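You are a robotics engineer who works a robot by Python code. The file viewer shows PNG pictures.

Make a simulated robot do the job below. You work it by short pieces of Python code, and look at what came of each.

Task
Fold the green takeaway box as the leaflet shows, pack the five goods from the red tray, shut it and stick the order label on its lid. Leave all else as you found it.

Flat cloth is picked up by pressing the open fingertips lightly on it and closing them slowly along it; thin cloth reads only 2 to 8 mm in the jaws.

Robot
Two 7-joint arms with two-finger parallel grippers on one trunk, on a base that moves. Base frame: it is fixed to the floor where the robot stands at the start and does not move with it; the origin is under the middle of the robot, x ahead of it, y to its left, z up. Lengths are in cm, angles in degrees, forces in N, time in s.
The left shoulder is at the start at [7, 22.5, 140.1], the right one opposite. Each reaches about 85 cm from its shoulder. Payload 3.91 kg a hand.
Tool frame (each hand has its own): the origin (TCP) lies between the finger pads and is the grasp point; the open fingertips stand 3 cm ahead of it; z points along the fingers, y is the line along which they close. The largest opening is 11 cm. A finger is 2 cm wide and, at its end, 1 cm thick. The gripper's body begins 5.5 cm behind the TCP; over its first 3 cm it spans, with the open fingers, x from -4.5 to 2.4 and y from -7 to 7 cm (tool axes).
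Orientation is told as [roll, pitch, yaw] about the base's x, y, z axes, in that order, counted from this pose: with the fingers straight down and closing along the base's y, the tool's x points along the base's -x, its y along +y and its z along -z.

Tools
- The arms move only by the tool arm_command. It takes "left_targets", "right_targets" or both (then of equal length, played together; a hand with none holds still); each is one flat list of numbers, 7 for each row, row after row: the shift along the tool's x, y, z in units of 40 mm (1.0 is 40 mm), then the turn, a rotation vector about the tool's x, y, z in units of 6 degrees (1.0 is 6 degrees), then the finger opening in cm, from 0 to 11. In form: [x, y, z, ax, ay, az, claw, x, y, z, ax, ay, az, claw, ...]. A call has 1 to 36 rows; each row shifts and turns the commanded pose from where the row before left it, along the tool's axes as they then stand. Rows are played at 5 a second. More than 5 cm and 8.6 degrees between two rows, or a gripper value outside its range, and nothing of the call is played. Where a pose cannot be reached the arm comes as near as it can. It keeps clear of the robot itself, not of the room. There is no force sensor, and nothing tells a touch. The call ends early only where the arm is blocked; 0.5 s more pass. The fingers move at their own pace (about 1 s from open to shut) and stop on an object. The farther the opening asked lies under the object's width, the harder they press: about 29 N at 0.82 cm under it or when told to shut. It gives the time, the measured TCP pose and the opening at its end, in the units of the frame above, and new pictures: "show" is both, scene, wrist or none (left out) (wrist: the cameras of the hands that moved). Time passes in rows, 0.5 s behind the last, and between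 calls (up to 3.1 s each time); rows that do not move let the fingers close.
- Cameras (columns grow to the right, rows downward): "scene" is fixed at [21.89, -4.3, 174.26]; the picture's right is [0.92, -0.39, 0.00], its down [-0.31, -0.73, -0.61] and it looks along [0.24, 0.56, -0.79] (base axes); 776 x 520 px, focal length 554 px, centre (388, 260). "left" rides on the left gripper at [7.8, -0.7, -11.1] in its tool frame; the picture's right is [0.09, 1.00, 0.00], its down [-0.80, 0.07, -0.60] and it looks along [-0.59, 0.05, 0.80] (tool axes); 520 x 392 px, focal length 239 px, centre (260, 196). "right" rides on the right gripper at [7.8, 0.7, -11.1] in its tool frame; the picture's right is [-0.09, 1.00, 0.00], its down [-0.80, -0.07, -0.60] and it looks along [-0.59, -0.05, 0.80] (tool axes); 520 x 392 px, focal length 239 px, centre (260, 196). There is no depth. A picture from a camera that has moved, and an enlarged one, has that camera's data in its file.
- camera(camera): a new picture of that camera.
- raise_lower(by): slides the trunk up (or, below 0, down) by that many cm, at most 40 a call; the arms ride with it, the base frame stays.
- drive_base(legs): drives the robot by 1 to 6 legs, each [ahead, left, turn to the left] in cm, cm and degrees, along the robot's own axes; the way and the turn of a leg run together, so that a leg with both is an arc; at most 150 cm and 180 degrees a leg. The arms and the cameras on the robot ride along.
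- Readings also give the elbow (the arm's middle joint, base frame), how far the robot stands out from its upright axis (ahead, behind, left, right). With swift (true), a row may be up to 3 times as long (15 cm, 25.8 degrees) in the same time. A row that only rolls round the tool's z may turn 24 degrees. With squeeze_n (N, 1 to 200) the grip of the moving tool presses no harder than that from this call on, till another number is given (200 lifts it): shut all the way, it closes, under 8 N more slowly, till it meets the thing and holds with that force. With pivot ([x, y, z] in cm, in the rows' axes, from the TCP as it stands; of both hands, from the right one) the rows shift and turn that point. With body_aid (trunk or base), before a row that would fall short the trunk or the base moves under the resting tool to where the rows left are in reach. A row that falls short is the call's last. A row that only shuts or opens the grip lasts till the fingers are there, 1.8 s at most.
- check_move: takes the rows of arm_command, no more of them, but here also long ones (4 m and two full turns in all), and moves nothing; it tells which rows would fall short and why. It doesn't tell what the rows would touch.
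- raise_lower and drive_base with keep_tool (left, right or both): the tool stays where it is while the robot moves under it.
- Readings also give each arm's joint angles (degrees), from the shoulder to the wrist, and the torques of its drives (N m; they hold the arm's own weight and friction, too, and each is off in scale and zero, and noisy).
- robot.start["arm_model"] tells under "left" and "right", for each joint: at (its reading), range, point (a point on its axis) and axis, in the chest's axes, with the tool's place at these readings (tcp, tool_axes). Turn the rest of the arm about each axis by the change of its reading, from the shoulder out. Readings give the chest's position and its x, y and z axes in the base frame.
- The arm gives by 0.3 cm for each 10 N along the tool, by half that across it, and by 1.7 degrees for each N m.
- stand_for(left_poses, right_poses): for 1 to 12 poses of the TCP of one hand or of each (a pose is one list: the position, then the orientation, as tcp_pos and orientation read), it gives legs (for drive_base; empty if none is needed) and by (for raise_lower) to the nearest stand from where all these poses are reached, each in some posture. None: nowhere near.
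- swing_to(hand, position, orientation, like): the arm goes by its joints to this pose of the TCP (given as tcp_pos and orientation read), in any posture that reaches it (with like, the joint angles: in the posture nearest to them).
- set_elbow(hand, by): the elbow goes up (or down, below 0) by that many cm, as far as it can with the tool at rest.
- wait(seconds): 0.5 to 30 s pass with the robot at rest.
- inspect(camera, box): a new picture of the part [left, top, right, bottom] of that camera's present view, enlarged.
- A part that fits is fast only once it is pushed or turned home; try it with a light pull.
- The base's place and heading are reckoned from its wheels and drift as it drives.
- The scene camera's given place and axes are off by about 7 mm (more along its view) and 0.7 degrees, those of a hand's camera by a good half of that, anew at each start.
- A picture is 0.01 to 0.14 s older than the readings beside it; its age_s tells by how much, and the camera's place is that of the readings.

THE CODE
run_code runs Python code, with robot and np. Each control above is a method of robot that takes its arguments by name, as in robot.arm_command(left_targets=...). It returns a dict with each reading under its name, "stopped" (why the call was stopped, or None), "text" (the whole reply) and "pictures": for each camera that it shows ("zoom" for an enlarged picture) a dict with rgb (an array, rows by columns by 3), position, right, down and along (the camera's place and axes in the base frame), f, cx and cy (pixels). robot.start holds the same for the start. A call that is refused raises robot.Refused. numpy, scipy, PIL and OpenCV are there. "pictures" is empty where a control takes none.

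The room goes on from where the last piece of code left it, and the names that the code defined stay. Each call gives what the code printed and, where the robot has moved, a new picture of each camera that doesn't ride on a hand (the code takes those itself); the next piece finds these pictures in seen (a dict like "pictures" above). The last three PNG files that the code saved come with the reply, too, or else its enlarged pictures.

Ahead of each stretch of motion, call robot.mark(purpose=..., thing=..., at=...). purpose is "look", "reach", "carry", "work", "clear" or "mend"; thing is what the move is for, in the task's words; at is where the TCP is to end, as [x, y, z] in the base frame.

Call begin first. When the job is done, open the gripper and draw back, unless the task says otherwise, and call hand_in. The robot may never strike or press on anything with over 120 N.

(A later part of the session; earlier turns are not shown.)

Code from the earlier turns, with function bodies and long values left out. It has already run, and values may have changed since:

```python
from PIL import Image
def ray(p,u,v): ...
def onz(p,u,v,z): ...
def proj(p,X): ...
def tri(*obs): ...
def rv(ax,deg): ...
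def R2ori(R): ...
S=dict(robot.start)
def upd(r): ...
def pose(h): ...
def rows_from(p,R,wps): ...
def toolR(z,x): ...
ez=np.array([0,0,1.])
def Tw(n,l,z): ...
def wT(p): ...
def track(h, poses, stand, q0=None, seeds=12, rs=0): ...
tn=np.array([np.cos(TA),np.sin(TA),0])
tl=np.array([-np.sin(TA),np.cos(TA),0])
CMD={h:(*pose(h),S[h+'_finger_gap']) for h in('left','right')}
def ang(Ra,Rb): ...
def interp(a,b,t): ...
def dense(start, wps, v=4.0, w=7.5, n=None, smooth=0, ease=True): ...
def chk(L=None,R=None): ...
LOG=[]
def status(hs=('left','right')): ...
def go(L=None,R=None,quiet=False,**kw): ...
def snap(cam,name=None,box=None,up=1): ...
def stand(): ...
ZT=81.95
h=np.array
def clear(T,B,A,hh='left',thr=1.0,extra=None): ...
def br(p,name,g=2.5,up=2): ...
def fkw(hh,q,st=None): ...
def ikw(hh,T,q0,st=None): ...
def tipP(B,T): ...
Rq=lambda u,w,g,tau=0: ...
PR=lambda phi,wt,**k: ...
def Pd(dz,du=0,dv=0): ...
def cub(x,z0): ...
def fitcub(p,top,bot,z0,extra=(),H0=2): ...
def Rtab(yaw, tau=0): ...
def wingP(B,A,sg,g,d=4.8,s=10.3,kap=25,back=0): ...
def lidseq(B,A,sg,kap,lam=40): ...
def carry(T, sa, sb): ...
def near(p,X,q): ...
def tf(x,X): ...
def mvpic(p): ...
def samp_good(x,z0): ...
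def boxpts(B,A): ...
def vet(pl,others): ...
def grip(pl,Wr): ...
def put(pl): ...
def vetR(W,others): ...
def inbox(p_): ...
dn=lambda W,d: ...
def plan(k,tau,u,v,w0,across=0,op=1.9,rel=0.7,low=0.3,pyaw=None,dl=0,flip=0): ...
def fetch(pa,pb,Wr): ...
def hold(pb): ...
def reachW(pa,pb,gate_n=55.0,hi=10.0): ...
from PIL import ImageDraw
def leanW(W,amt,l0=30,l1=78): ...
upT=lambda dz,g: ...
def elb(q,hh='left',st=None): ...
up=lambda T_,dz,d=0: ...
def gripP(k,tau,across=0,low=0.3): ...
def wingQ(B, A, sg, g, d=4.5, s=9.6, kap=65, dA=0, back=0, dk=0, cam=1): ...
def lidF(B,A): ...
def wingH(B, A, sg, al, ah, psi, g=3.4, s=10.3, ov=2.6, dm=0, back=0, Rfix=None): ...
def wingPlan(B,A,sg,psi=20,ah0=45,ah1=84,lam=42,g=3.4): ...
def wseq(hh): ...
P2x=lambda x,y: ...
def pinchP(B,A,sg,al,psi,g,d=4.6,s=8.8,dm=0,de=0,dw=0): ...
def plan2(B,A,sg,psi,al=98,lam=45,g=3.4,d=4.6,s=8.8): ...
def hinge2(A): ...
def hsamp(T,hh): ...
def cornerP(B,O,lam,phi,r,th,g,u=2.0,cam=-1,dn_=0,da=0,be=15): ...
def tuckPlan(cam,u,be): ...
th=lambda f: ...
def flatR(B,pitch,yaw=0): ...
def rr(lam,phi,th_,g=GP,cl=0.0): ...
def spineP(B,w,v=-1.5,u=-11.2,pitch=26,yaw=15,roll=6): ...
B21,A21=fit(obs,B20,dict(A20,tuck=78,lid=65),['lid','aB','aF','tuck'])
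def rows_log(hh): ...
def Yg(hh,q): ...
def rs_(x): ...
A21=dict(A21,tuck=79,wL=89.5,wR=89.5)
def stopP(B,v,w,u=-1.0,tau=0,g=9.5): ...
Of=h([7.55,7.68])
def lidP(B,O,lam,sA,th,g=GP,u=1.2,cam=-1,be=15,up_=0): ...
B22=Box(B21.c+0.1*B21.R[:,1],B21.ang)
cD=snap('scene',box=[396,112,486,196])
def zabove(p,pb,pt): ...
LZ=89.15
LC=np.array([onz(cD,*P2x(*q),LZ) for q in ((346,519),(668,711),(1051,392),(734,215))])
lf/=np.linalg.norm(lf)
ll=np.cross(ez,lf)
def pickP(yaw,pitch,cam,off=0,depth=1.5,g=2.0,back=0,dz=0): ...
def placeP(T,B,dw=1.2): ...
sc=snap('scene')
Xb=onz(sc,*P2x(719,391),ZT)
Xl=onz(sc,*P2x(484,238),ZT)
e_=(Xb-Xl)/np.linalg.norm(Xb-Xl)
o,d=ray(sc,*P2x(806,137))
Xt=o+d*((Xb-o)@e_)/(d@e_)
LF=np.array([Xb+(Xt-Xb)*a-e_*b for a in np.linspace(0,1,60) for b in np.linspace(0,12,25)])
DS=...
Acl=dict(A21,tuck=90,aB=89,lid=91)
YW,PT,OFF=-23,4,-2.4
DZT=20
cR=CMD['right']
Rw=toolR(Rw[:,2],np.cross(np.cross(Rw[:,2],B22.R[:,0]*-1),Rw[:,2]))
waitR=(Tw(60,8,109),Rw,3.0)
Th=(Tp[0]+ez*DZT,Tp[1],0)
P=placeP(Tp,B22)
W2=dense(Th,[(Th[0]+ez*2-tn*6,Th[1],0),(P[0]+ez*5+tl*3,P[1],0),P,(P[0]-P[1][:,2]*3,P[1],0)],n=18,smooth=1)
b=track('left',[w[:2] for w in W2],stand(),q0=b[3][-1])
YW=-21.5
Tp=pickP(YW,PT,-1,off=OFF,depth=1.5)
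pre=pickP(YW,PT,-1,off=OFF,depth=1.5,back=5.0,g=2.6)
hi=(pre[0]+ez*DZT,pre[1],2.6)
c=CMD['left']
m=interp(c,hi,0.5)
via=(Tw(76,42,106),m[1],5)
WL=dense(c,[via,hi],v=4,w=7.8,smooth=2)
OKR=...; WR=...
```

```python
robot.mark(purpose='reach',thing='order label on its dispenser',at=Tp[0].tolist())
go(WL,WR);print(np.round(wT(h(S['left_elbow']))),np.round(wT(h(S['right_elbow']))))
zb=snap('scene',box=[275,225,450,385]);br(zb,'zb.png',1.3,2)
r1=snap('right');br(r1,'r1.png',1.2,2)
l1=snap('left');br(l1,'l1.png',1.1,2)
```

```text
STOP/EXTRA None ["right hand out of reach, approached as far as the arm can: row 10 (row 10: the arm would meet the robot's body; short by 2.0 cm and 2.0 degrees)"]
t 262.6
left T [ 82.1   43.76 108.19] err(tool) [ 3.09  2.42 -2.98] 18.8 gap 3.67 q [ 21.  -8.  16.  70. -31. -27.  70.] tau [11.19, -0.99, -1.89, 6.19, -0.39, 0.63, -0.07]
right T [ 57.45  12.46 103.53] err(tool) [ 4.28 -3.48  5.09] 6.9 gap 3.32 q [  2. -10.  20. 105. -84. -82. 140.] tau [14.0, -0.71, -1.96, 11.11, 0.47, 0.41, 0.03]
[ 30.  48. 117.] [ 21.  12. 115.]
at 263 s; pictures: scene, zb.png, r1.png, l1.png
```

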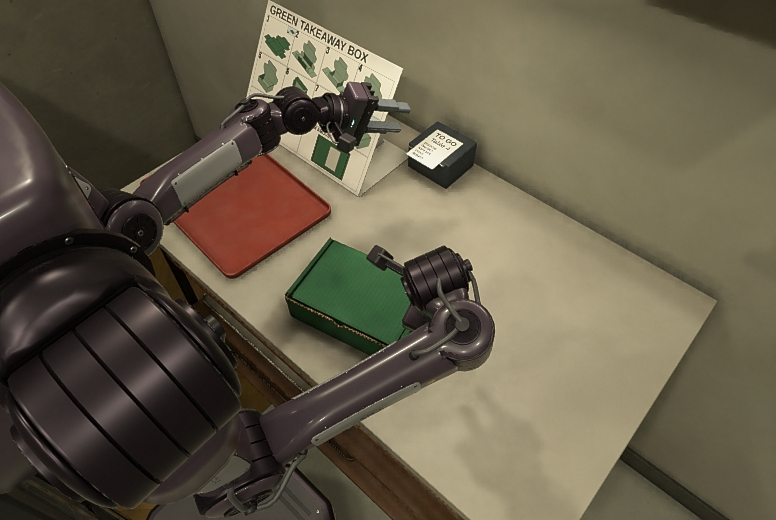

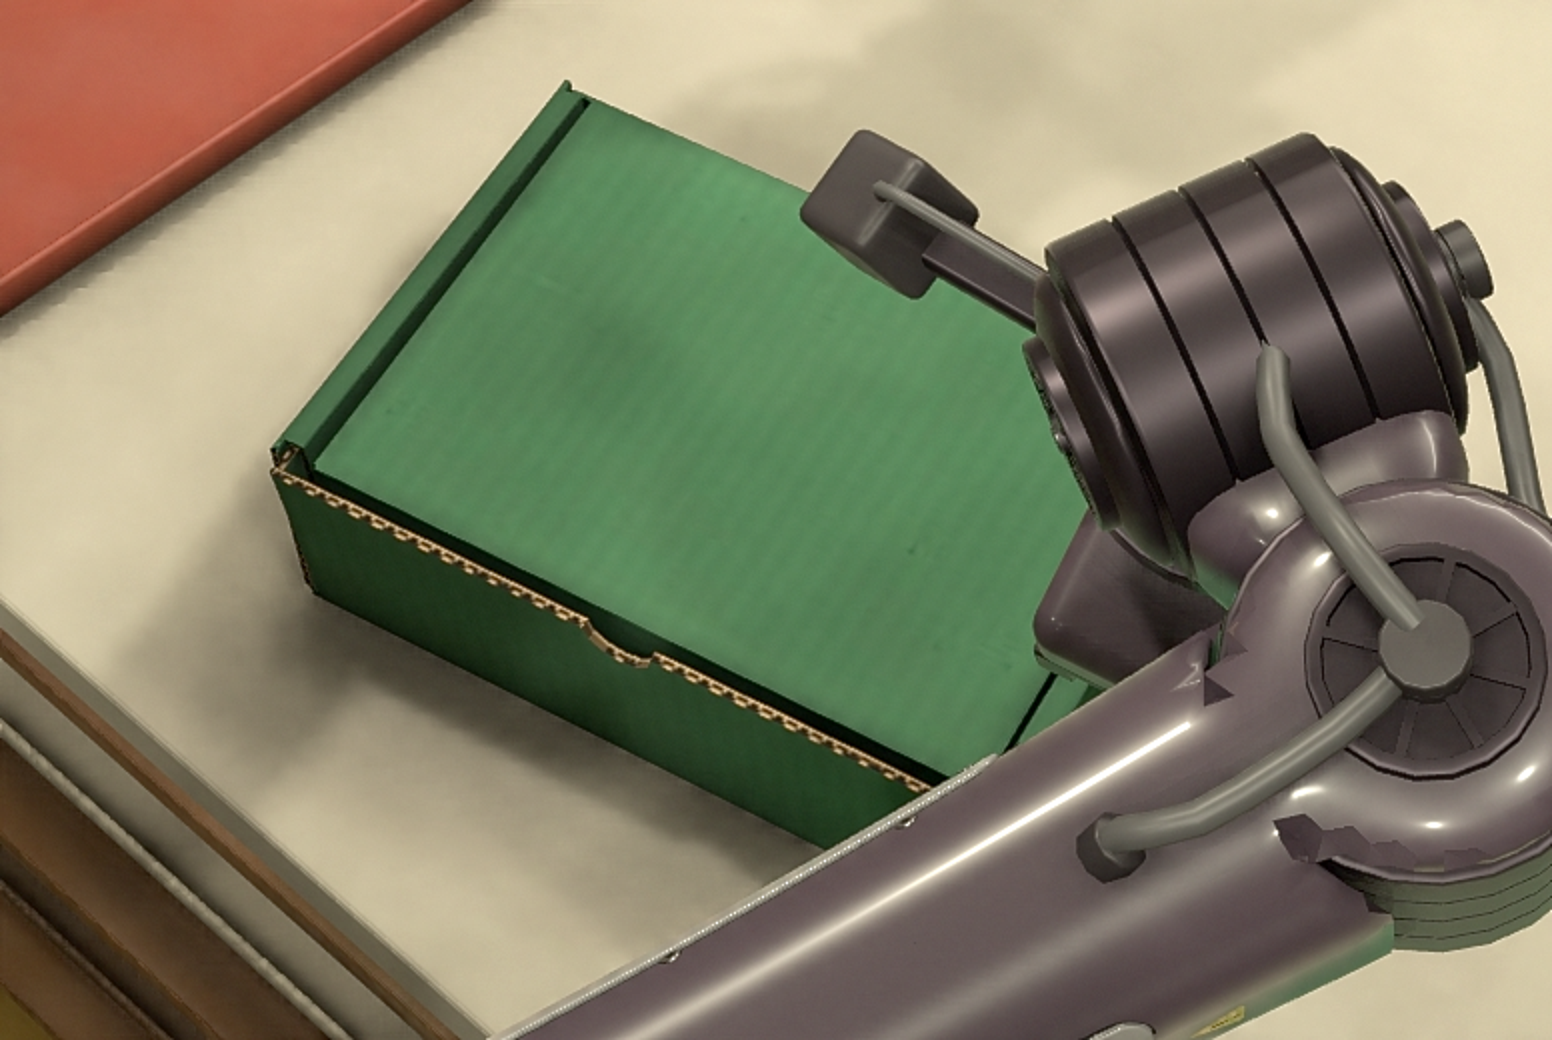

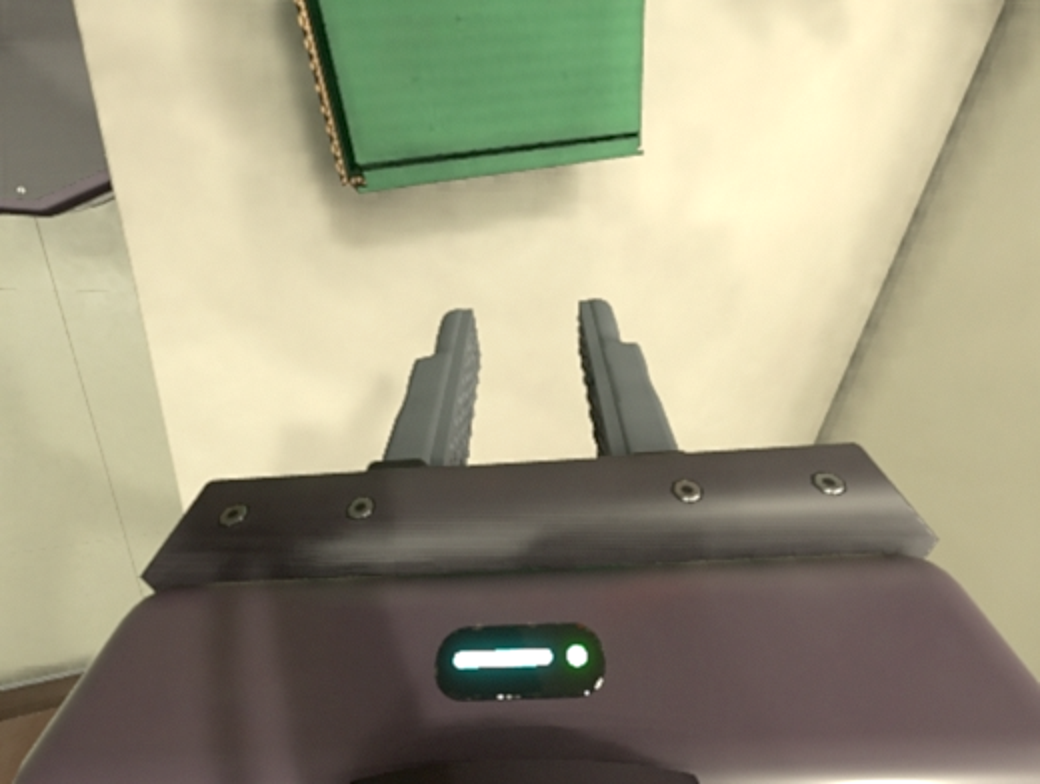

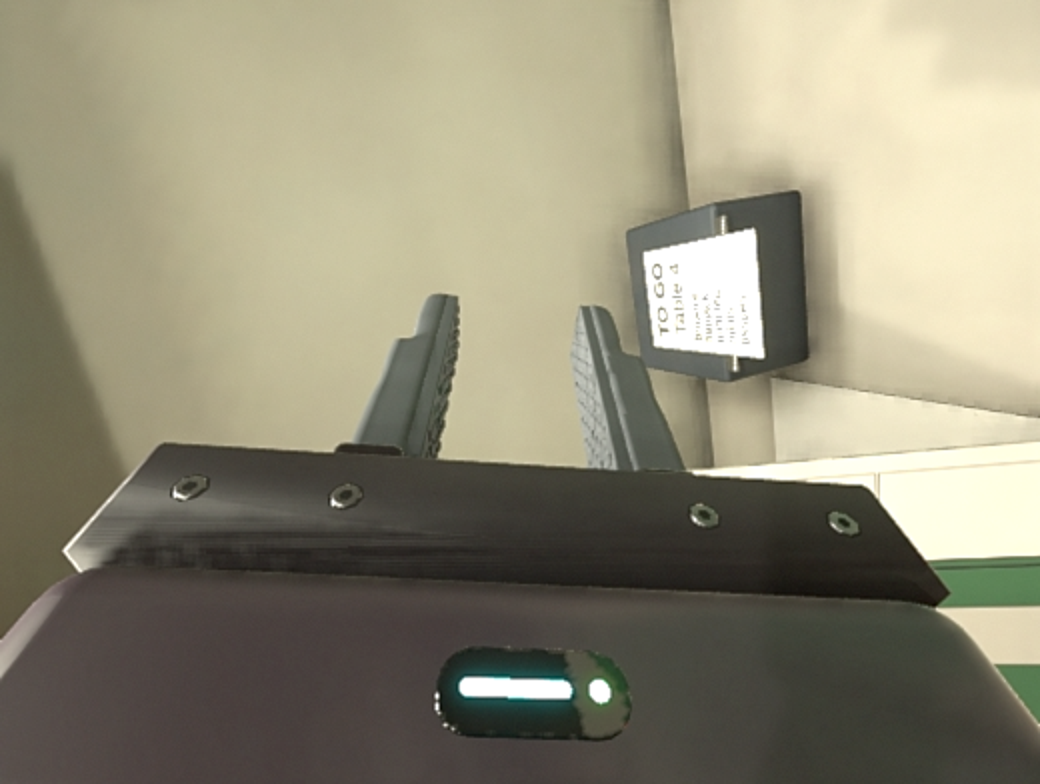

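```python
CMD['left']=WL[9];print(np.round(pose('left')[0]-WL[9][0],2),ang(pose('left')[1],WL[9][1]))
CMD['right']=(*pose('right'),3.32)
pts=[]
for qs,qh in (((346,519),(765,358)),((668,711),(756,228)),((1051,392),(643,252)),((734,215),(653,346))):
    X=tri([(cD,*P2x(*qs)),(l1,*P2x(*qh))]) if False else None
    o1,d1=ray(cD,*P2x(*qs));o2,d2=ray(l1,*P2x(*qh));t=np.linalg.lstsq(np.c_[d1,-d2],o2-o1,rcond=None)[0]
    print(np.round(wT(o1+d1*t[0]),2),np.round(wT(o2+d2*t[1]),2),np.round(wT(onz(l1,*P2x(*qh),LZ)),2))
waitR=(Tw(60,7,108.5),Rtab(13,38),3.3)
q0=h(S['right_joint angles']);q1,e,a=ikw('right',waitR,[0,20,-20,105,0,-60,20]);print(np.round(q1),e,elb(q1,'right'))
for s in np.linspace(0,1,9):
    q=q0+(q1-q0)*s;p,R_=fkw('right',q);print(np.round(wT(p),1),clear((p,R_,3.3),B22,Acl,'right',4.0))
print(clear((waitR[0]-ez*DZT,*waitR[1:]),B22,Acl,'right',5.0))
```

```text
[-0.15  0.13  0.04] 0.47684721859970564
[92.65 48.11 89.12] [92.9 48.2 89.4] [93.16 48.28 89.15]
[92.59 40.41 89.19] [92.86 40.48 89.47] [93.2  40.47 89.15]
[103.68  40.29  89.57] [103.93  40.5   89.96] [105.19  40.48  89.15]
[103.51  47.74  89.77] [103.72  48.03  90.19] [105.34  48.36  89.15]
[ -7.   9.  12. 117. -56. -63.  41.] 7.357445760088791e-06 [ 17.   2. 114.]
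[ 57.2  12.6 103.6] {}
[ 57.5  11.7 104. ] {}
[ 57.9  10.7 104.5] {}
[ 58.2   9.9 105. ] {}
[ 58.6   9.1 105.5] {}
[ 59.    8.5 106.2] {}
[ 59.3   7.9 106.9] {}
[ 59.7   7.4 107.7] {}
[ 60.    7.  108.5] {}
{'front/rail': 4.8, 'earFR/rail': 4.9, 'outerR/rail': 4.7, 'spineR/rail': 4.8, 'table/tip+': 3.6, 'table/tip-': 3.6}
at 263 s; pictures: none, as the robot has not moved
```

```python
waitR=(Tw(61,5.5,108.5),Rtab(13,38),3.3)
robot.mark(purpose='clear',thing="the box's lid (right hand waits beside the box)",at=waitR[0].tolist())
r=upd(robot.swing_to(hand='right',position=waitR[0].tolist(),orientation=list(map(float,R2ori(waitR[1]))),like=[5,28,-20,115,-25,-58,28]));LOG.append(r['text'])
print(r['stopped']);CMD['right']=(*pose('right'),3.3);status(['right'])
CMD['left']=(*pose('left'),3.67)
robot.mark(purpose='reach',thing='order label on its dispenser',at=Tp[0].tolist())
W=dense(CMD['left'],[hi],v=3,w=7)
if not r['stopped'] and chk(W) and go(W):
    print(clear((CMD['right'][0]-ez*DZT,CMD['right'][1],3.3),B22,Acl,'right',3.0),np.round(wT(h(S['left_elbow']))),np.round(wT(h(S['right_elbow']))))
    r=upd(robot.raise_lower(by=-DZT));LOG.append(r['text']);print(r['stopped'],S['chest position'])
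    CMD['left']=(*pose('left'),2.6);CMD['right']=(*pose('right'),3.3);status();print(np.round(pose('left')[0]-pre[0],2),ang(pose('left')[1],pre[1]))
    l2=snap('left');br(l2,'l1.png',1.0,2)
    z2=snap('scene',box=[330,100,490,220]);br(z2,'zb.png',1.1,2)
```

```text
None
right T [ 60.83   5.57 108.38] err(tool) [0. 0. 0.] 0.0 gap 3.32 q [ -4.  29.   2. 115. -58. -53.  61.] tau [12.02, 3.4, 4.71, 11.15, 0.99, 0.44, 0.13]
check 4 rows: every row is in reach
t 266.5
left T [ 86.74  44.66 109.63] err(tool) [0.04 0.07 0.08] 0.5 gap 2.56 q [ 30.  -7.  22.  50. -34.  -3.  69.] tau [12.08, -0.9, -1.31, 6.29, -0.88, 0.6, -0.02]
{} [ 35.  49. 119.] [ 19.  -7. 118.]
None [-1.48, 31.61, 124.4]
left T [86.69 44.59 89.61] err(tool) [0. 0. 0.] 0.0 gap 2.56 q [ 31.  -7.  22.  50. -34.  -3.  68.] tau [12.71, -0.41, -1.74, 5.94, -0.84, 0.66, -0.06]
right T [60.85  5.6  88.53] err(tool) [0. 0. 0.] 0.0 gap 3.32 q [ -4.  29.   2. 115. -57. -53.  60.] tau [11.28, 3.8, 4.15, 10.52, 1.23, 0.42, 0.0]
[ 0.05 -0.13 -0.1 ] 0.4509334823577197
at 269 s; pictures: scene, l1.png, zb.png
```

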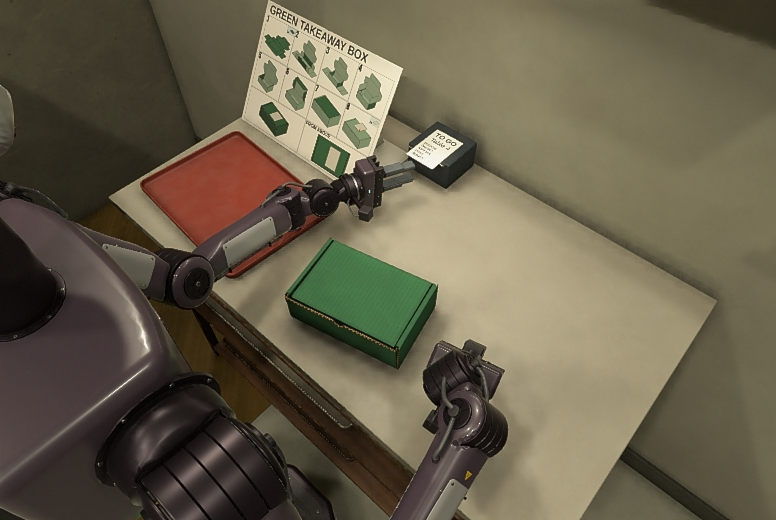

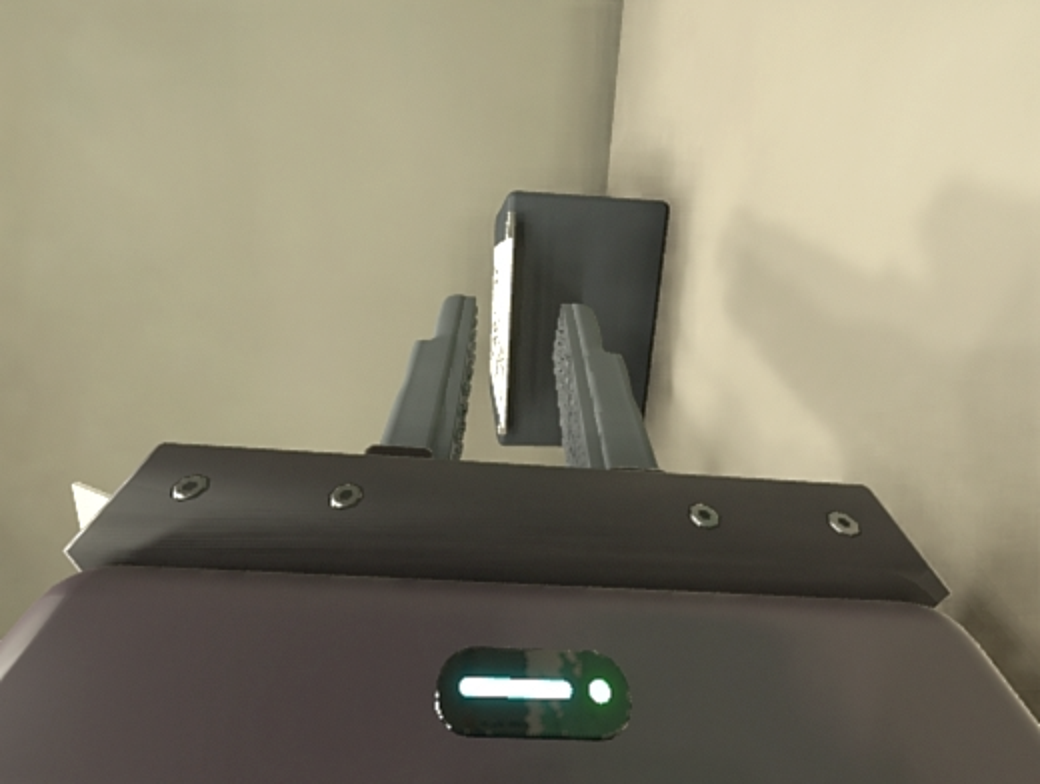

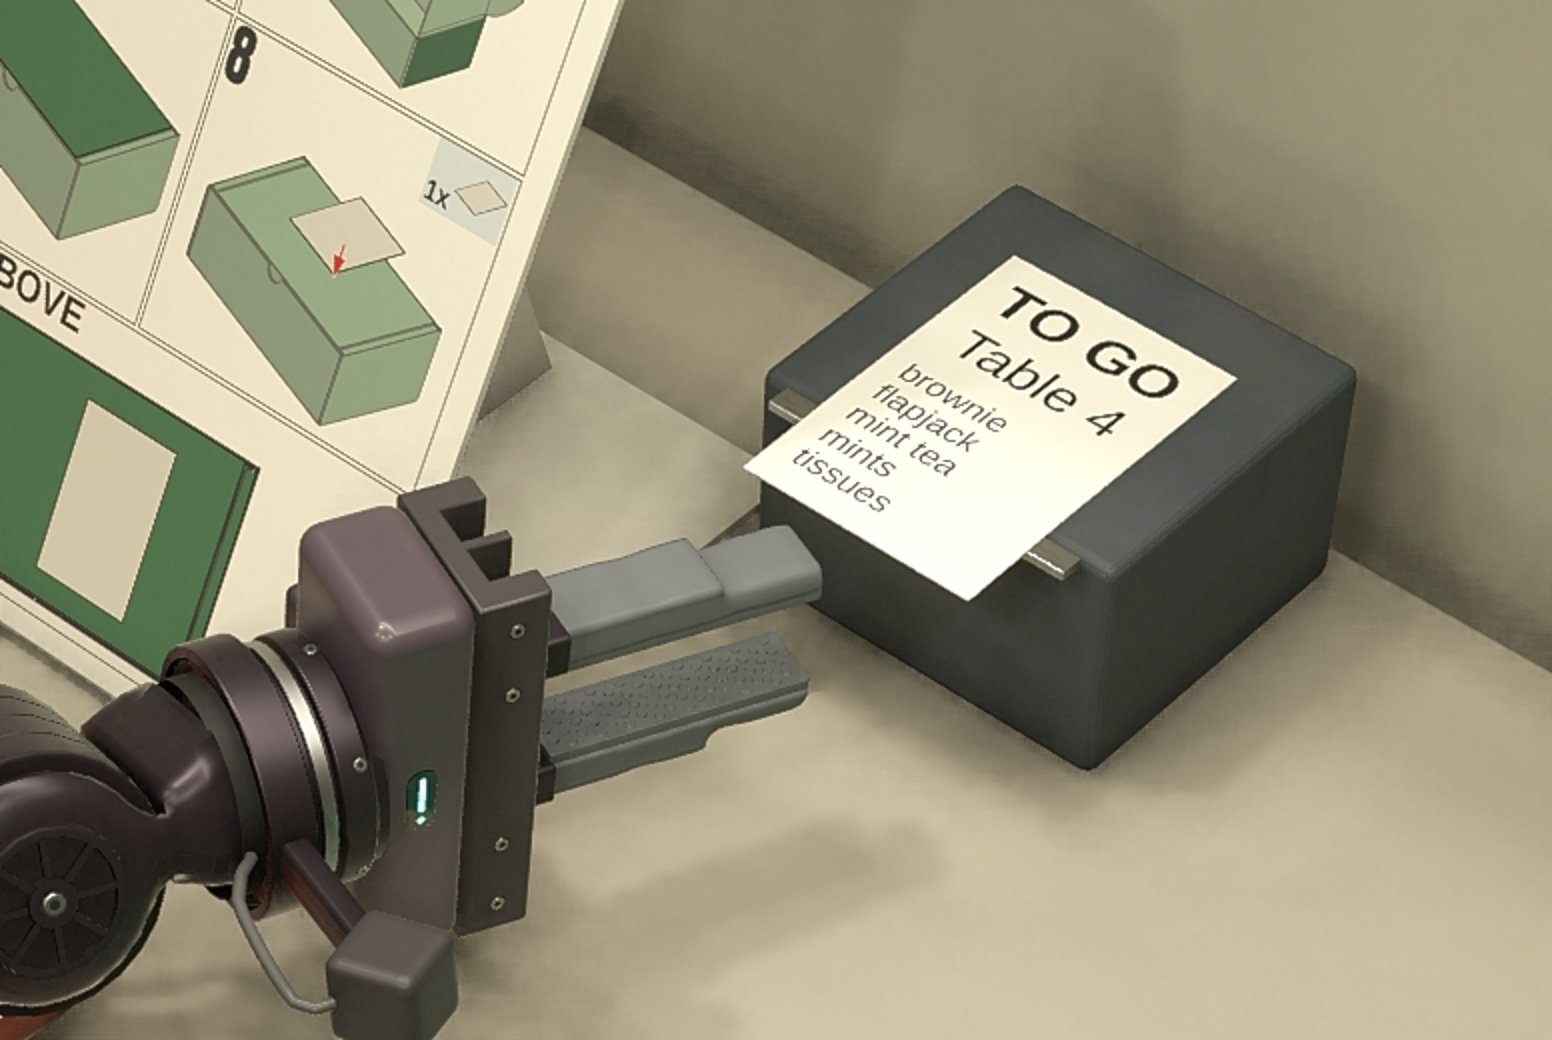

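```python
p,R_=pose('left');g=S['left_finger_gap'];upy=np.sign(R_[2,1])
lz=snap('left',box=[200,90,340,230]);im=Image.fromarray(np.asarray(lz['rgb']).astype(np.uint8)).resize((2*lz['rgb'].shape[1],2*lz['rgb'].shape[0]),Image.BICUBIC);d=ImageDraw.Draw(im)
def pl_(pic,X,col,d,s=2): d.line([tuple(q*s) for q in proj(pic,np.array(X))],fill=col,width=1)
for sg in(-1,1): pl_(lz,[p+R_@h([x_,sg*g/2,z_]) for x_,z_ in((1,0),(1,3),(-1,3),(-1,0))],(0,255,255),d)
pl_(lz,list(LC)+[LC[0]],(255,0,255),d);im.save('lz.png')
im=Image.fromarray(np.asarray(z2['rgb']).astype(np.uint8)).resize((1552,1040),Image.BICUBIC);d=ImageDraw.Draw(im)
for sg in(-1,1): pl_(z2,[p+R_@h([x_,sg*g/2,z_]) for x_,z_ in((1,-3),(1,3),(-1,3),(-1,-3))],(0,255,255),d)
pl_(z2,list(LC)+[LC[0]],(255,0,255),d);pl_(z2,[Tp[0]+Tp[1]@h([x_,0,z_]) for x_,z_ in((1,0),(1,3),(-1,3),(-1,0))],(255,0,0),d);im.save('zb.png')
lower=onz(z2,*P2x(808,683),(p+R_@h([1,-upy*g/2,3]))[2]);print('scene - reading',np.round(wT(lower)-wT(p+R_@h([1,-upy*g/2,3])),2))
```

```text
scene - reading [-0.6  -0.36  0.  ]
at 269 s; pictures: lz.png, zb.png
```

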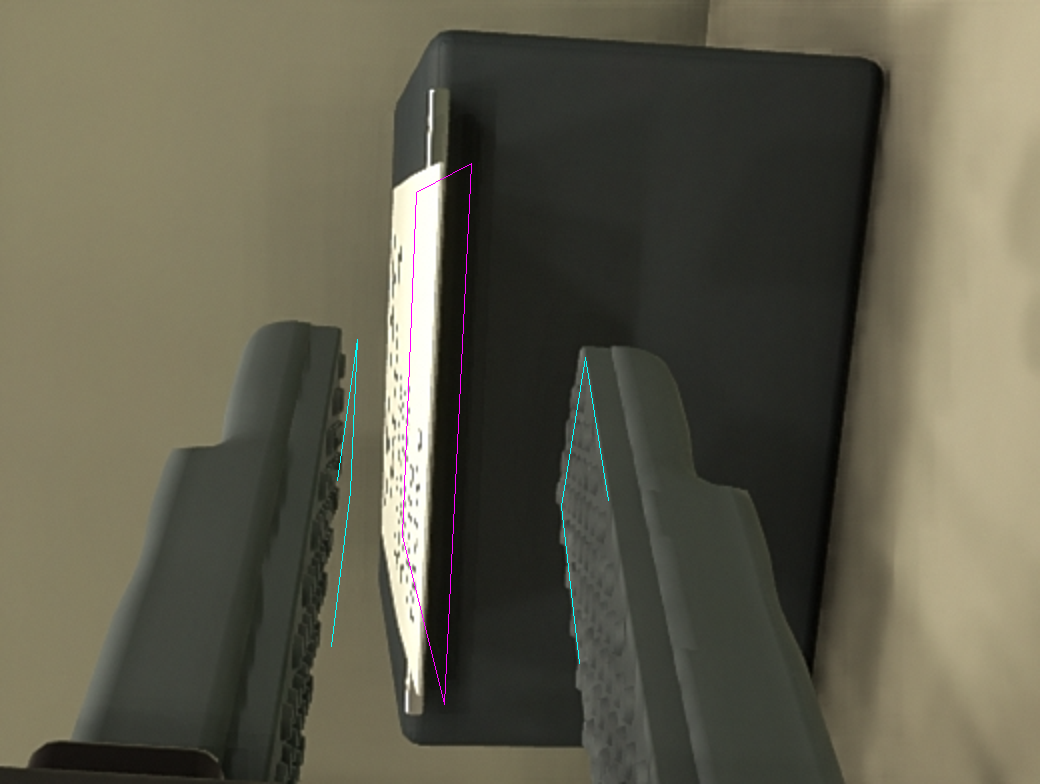

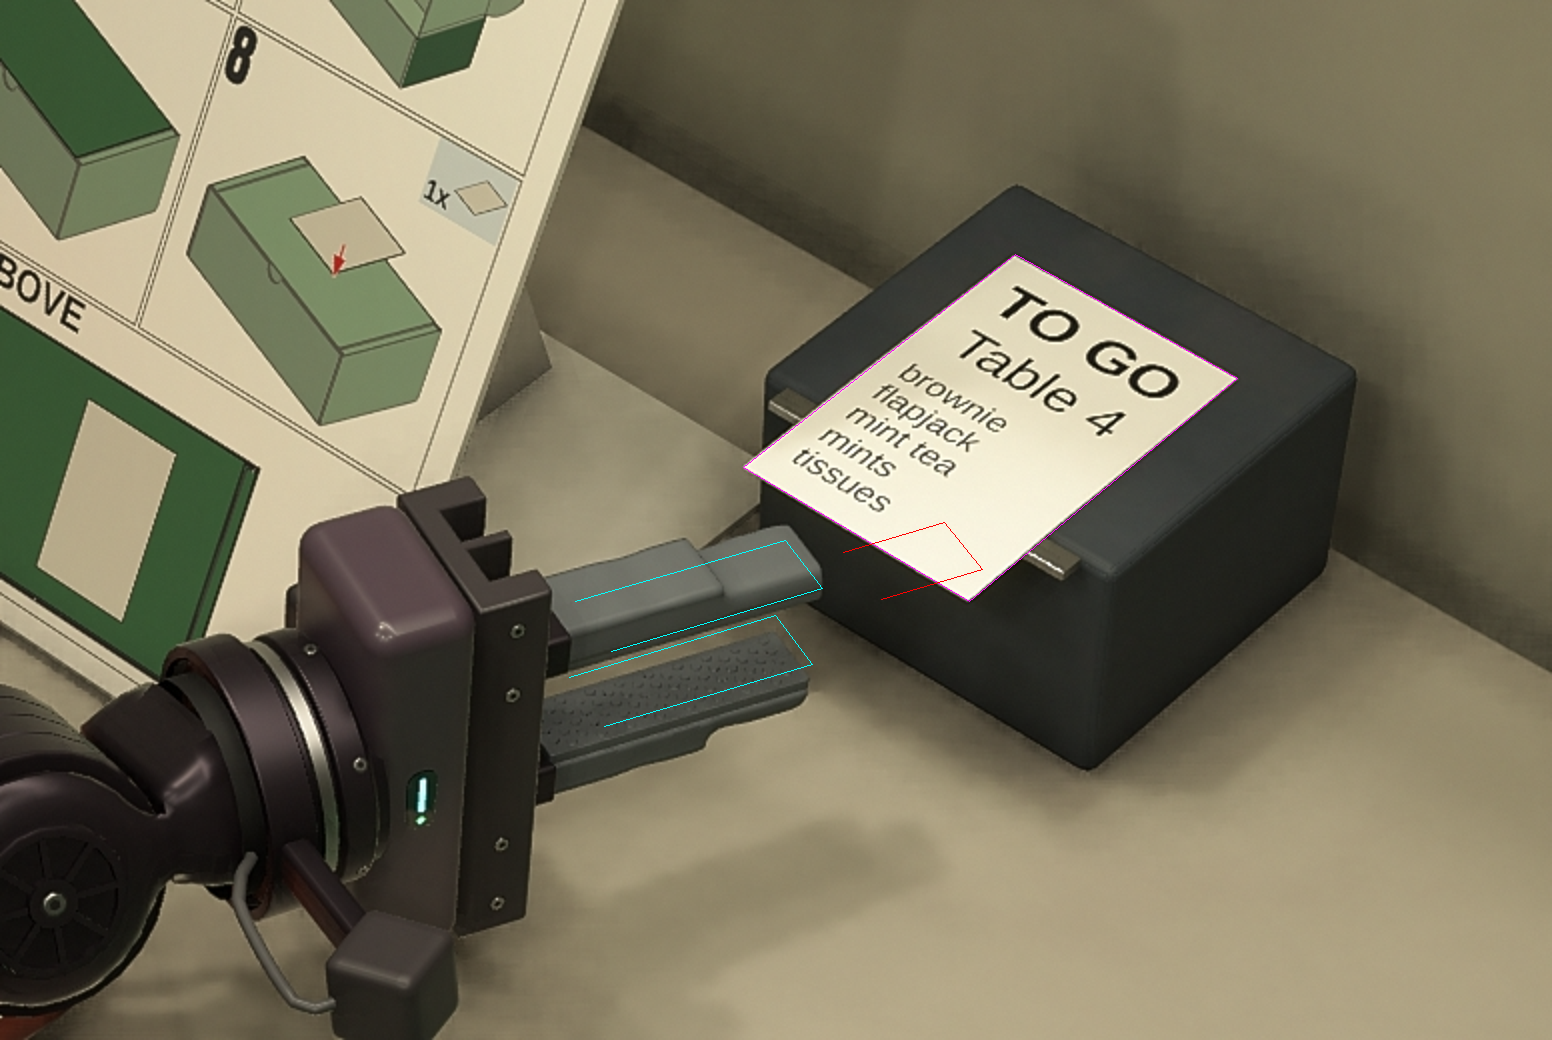

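```python
Tq=(Tp[0]+ez*0.38+tn*0.15,Tp[1],2.0)
W=[(Tq[0]-Tq[1][:,2]*b_,Tq[1],g_) for b_,g_ in ((3.3,2.6),(1.0,2.0),(0,2.0))]
if chk(W):
    robot.mark(purpose='reach',thing='order label on its dispenser',at=Tq[0].tolist())
    if go(W,quiet=True): go([(*Tq[:2],0)])
    lz=snap('left',box=[200,90,340,230]);br(lz,'lz.png',1.0,2)
    z2=snap('scene',box=[350,100,490,205]);br(z2,'zb.png',1.1,2)
```

```text
check 3 rows: every row is in reach
t 271.7
left T [91.78 43.09 89.76] err(tool) [-0.23 -0.03  0.2 ] 0.7 gap 0.03 q [ 48.  -2.  19.  20. -30.   9.  65.] tau [11.06, -0.91, 0.01, 3.81, -0.66, -0.29, -0.11]
at 272 s; pictures: scene, lz.png, zb.png
```

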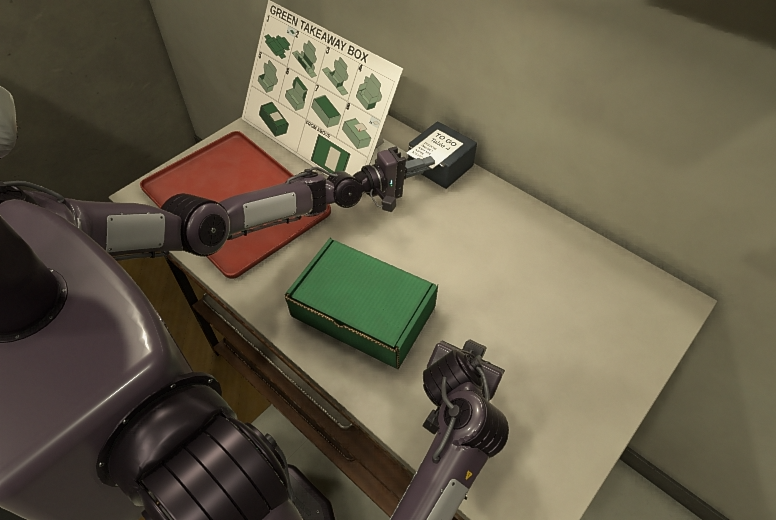

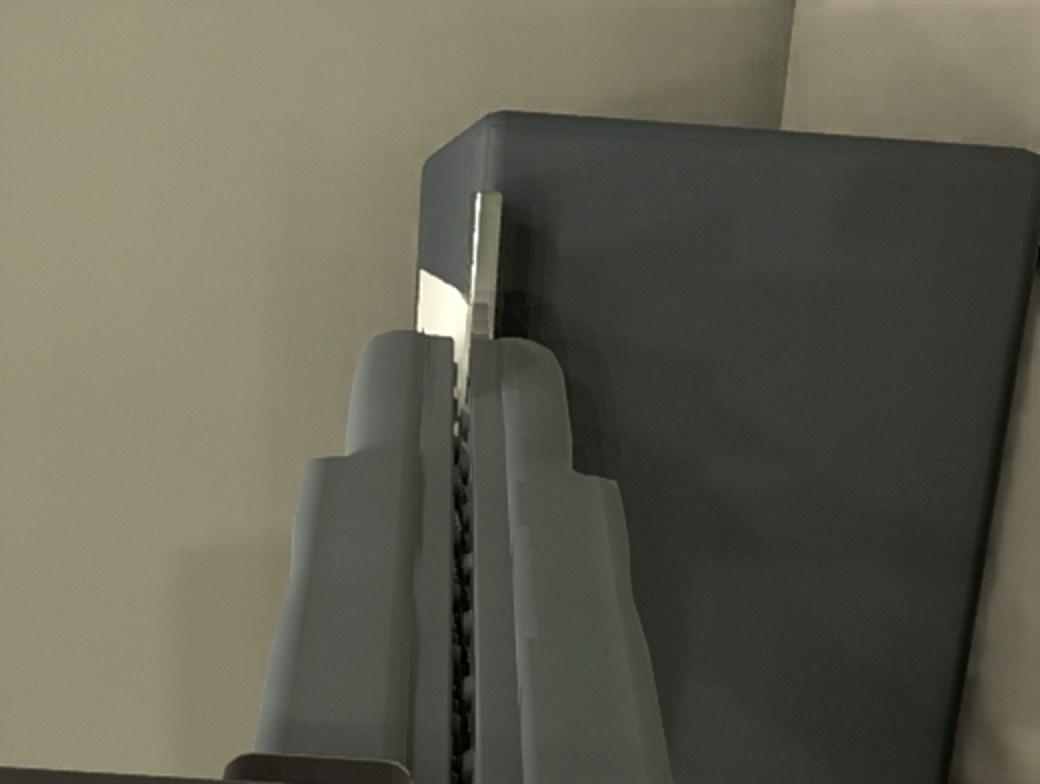

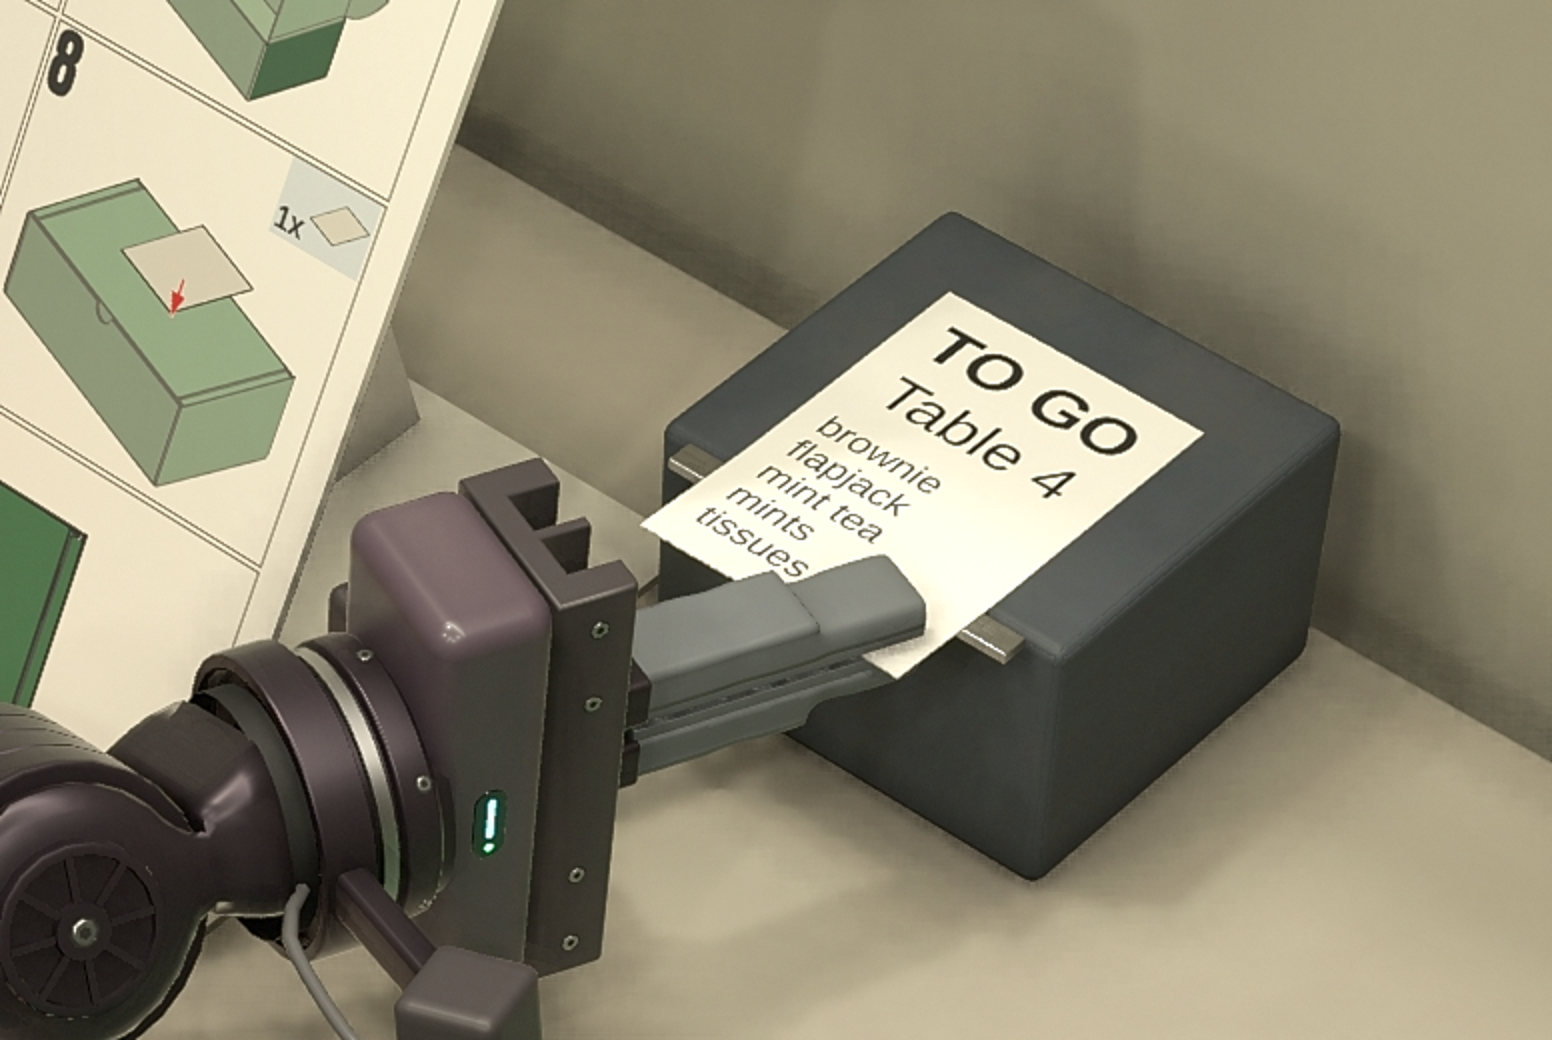

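```python
tip0=Tq[0]+3*Tq[1][:,2]
def peel(hh_,fw,pt):
    R_=rv(ll,pt)@Tq[1];return (tip0+ez*hh_+lf*fw-3*R_[:,2],R_,0)
print(np.round(peel(0,0,10)[1][:,2]@np.c_[tn,tl,ez],2))
W=[peel(*a) for a in ((0.6,0.02,3),(1.5,0.15,7),(2.6,0.5,12),(3.8,1.05,17))]
if chk(W+[peel(5.5,2.0,22),peel(7.5,2.5,22)]):
    robot.mark(purpose='work',thing='peel the order label off its dispenser',at=W[-1][0].tolist());go(W)
    l2=snap('left');br(l2,'l1.png',1.0,2)
    z2=snap('scene',box=[350,90,490,195]);br(z2,'zb.png',1.1,2)
```

```text
[ 0.91 -0.36 -0.23]
check 6 rows: every row is in reach
t 273.0
left T [92.72 43.21 94.15] err(tool) [-0.25  0.19 -0.04] 0.3 gap 0.03 q [ 45.  -8.  21.  43. -23. -25.  75.] tau [14.28, -0.76, -1.65, 6.22, -0.84, 0.63, -0.06]
at 273 s; pictures: scene, l1.png, zb.png
```

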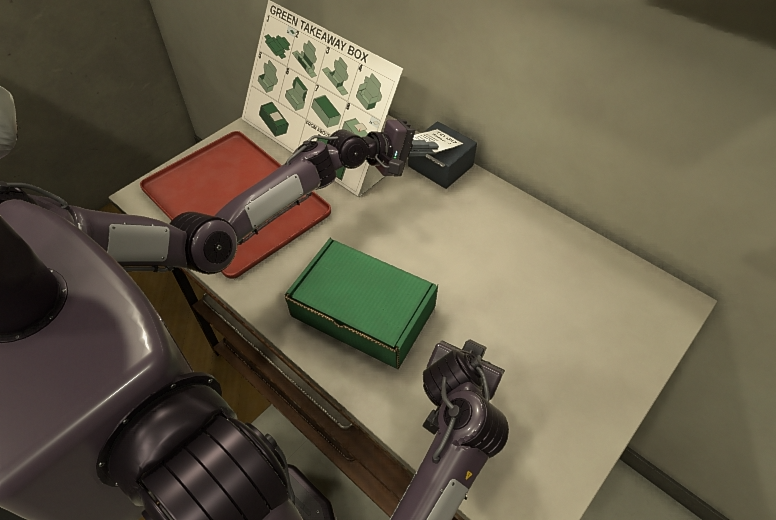

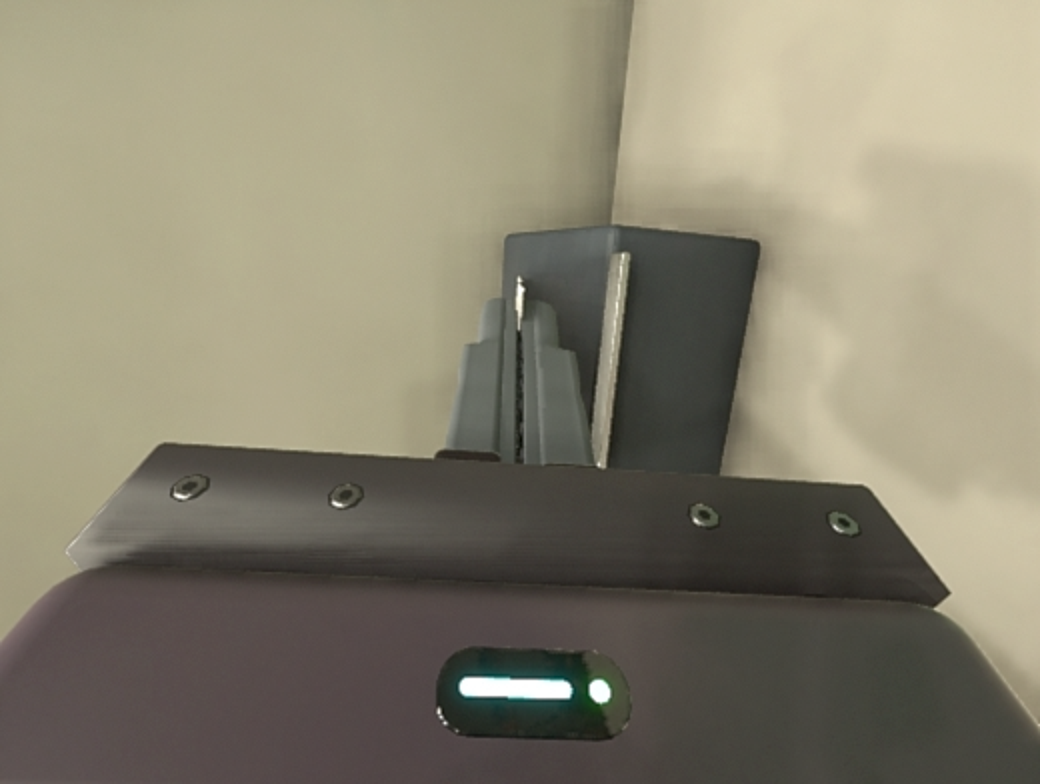

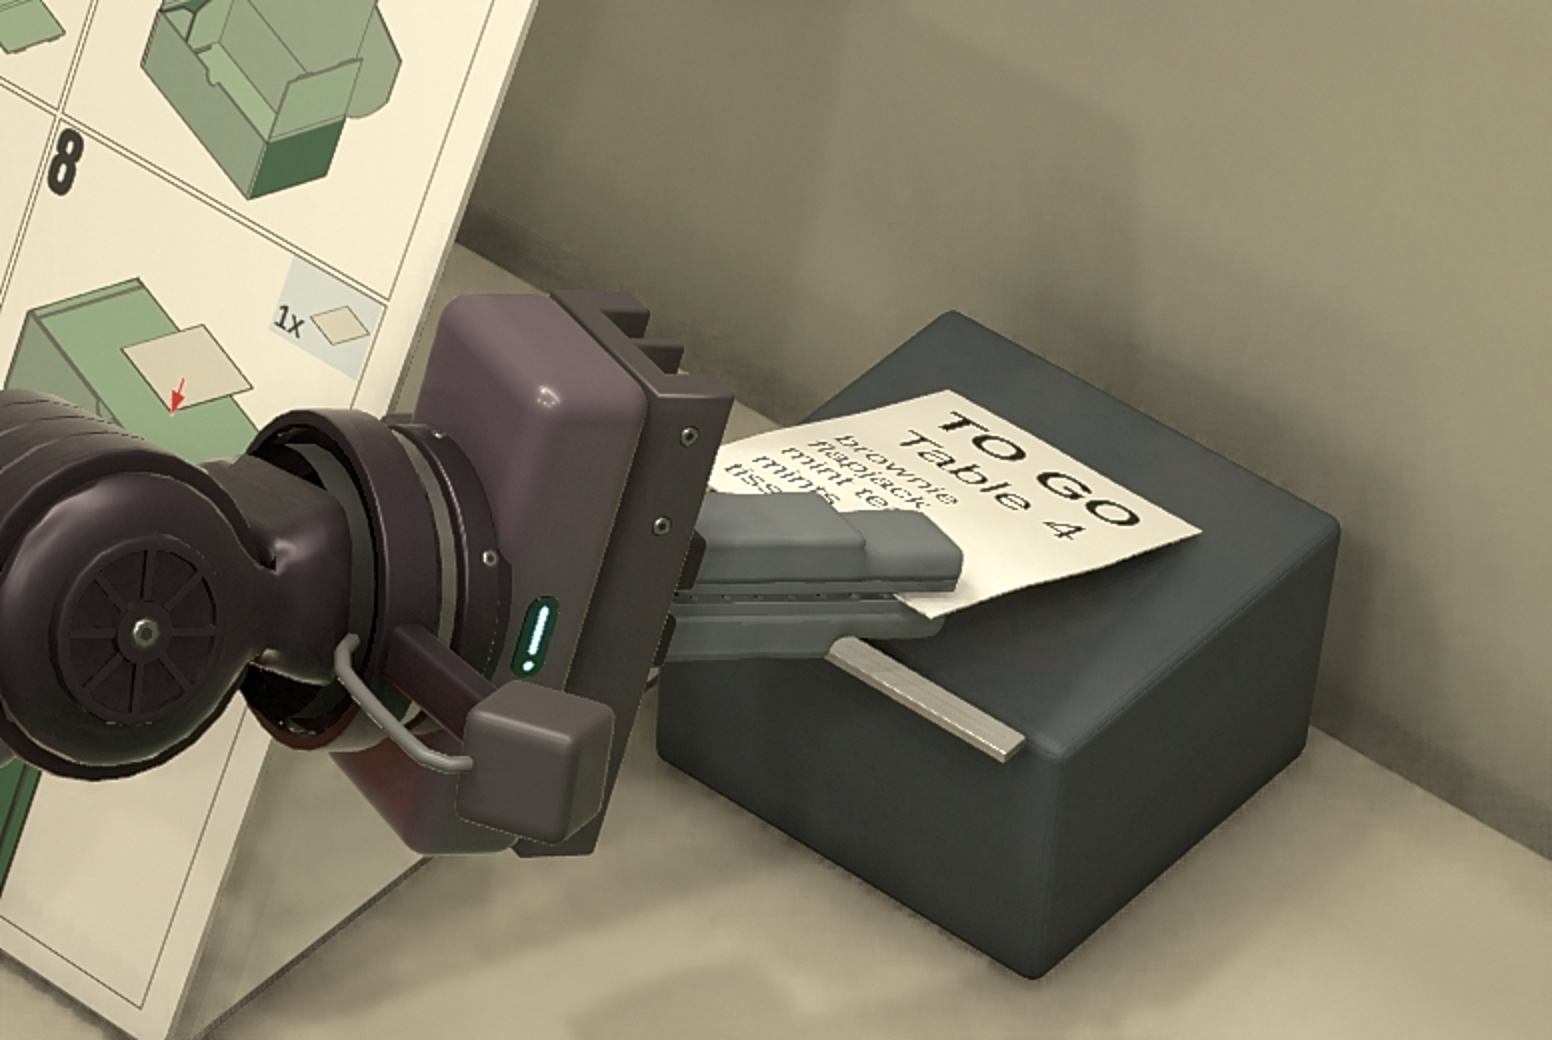

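```python
c=CMD['left'];print([clear((c[0]+ez*d_,c[1],0),B22,Acl,'left',2.0,extra={'leaf':LF}) for d_ in (0,5,10)])
robot.mark(purpose='carry',thing='order label, lifted off its dispenser',at=(c[0]+ez*20).tolist())
r=upd(robot.raise_lower(by=20));LOG.append(r['text']);print(r['stopped'],S['chest position'])
CMD['left']=(*pose('left'),0);CMD['right']=(*pose('right'),3.3);status()
l2=snap('left');br(l2,'l1.png',1.0,2)
c0=proj(snap('scene'),(pose('left')[0]+lf*4)[None])[0];z2=snap('scene',box=[c0[0]-60,c0[1]-35,c0[0]+60,c0[1]+55]);br(z2,'zb.png',1.0,2)
zb=snap('scene',box=[275,225,450,385]);br(zb,'zc.png',1.3,2)
```

```text
[{}, {}, {}]
None [-1.28, 31.8, 143.91]
left T [ 92.8   43.22 114.17] err(tool) [0. 0. 0.] 0.0 gap 0.03 q [ 45.  -9.  22.  44. -23. -25.  74.] tau [14.45, -2.08, -1.97, 6.48, -0.79, 0.5, 0.03]
right T [ 61.13   5.49 108.46] err(tool) [0. 0. 0.] 0.0 gap 3.32 q [ -4.  29.   3. 115. -58. -53.  61.] tau [12.33, 3.53, 4.52, 10.63, 0.96, 0.43, 0.08]
at 276 s; pictures: scene, l1.png, zb.png, zc.png
```

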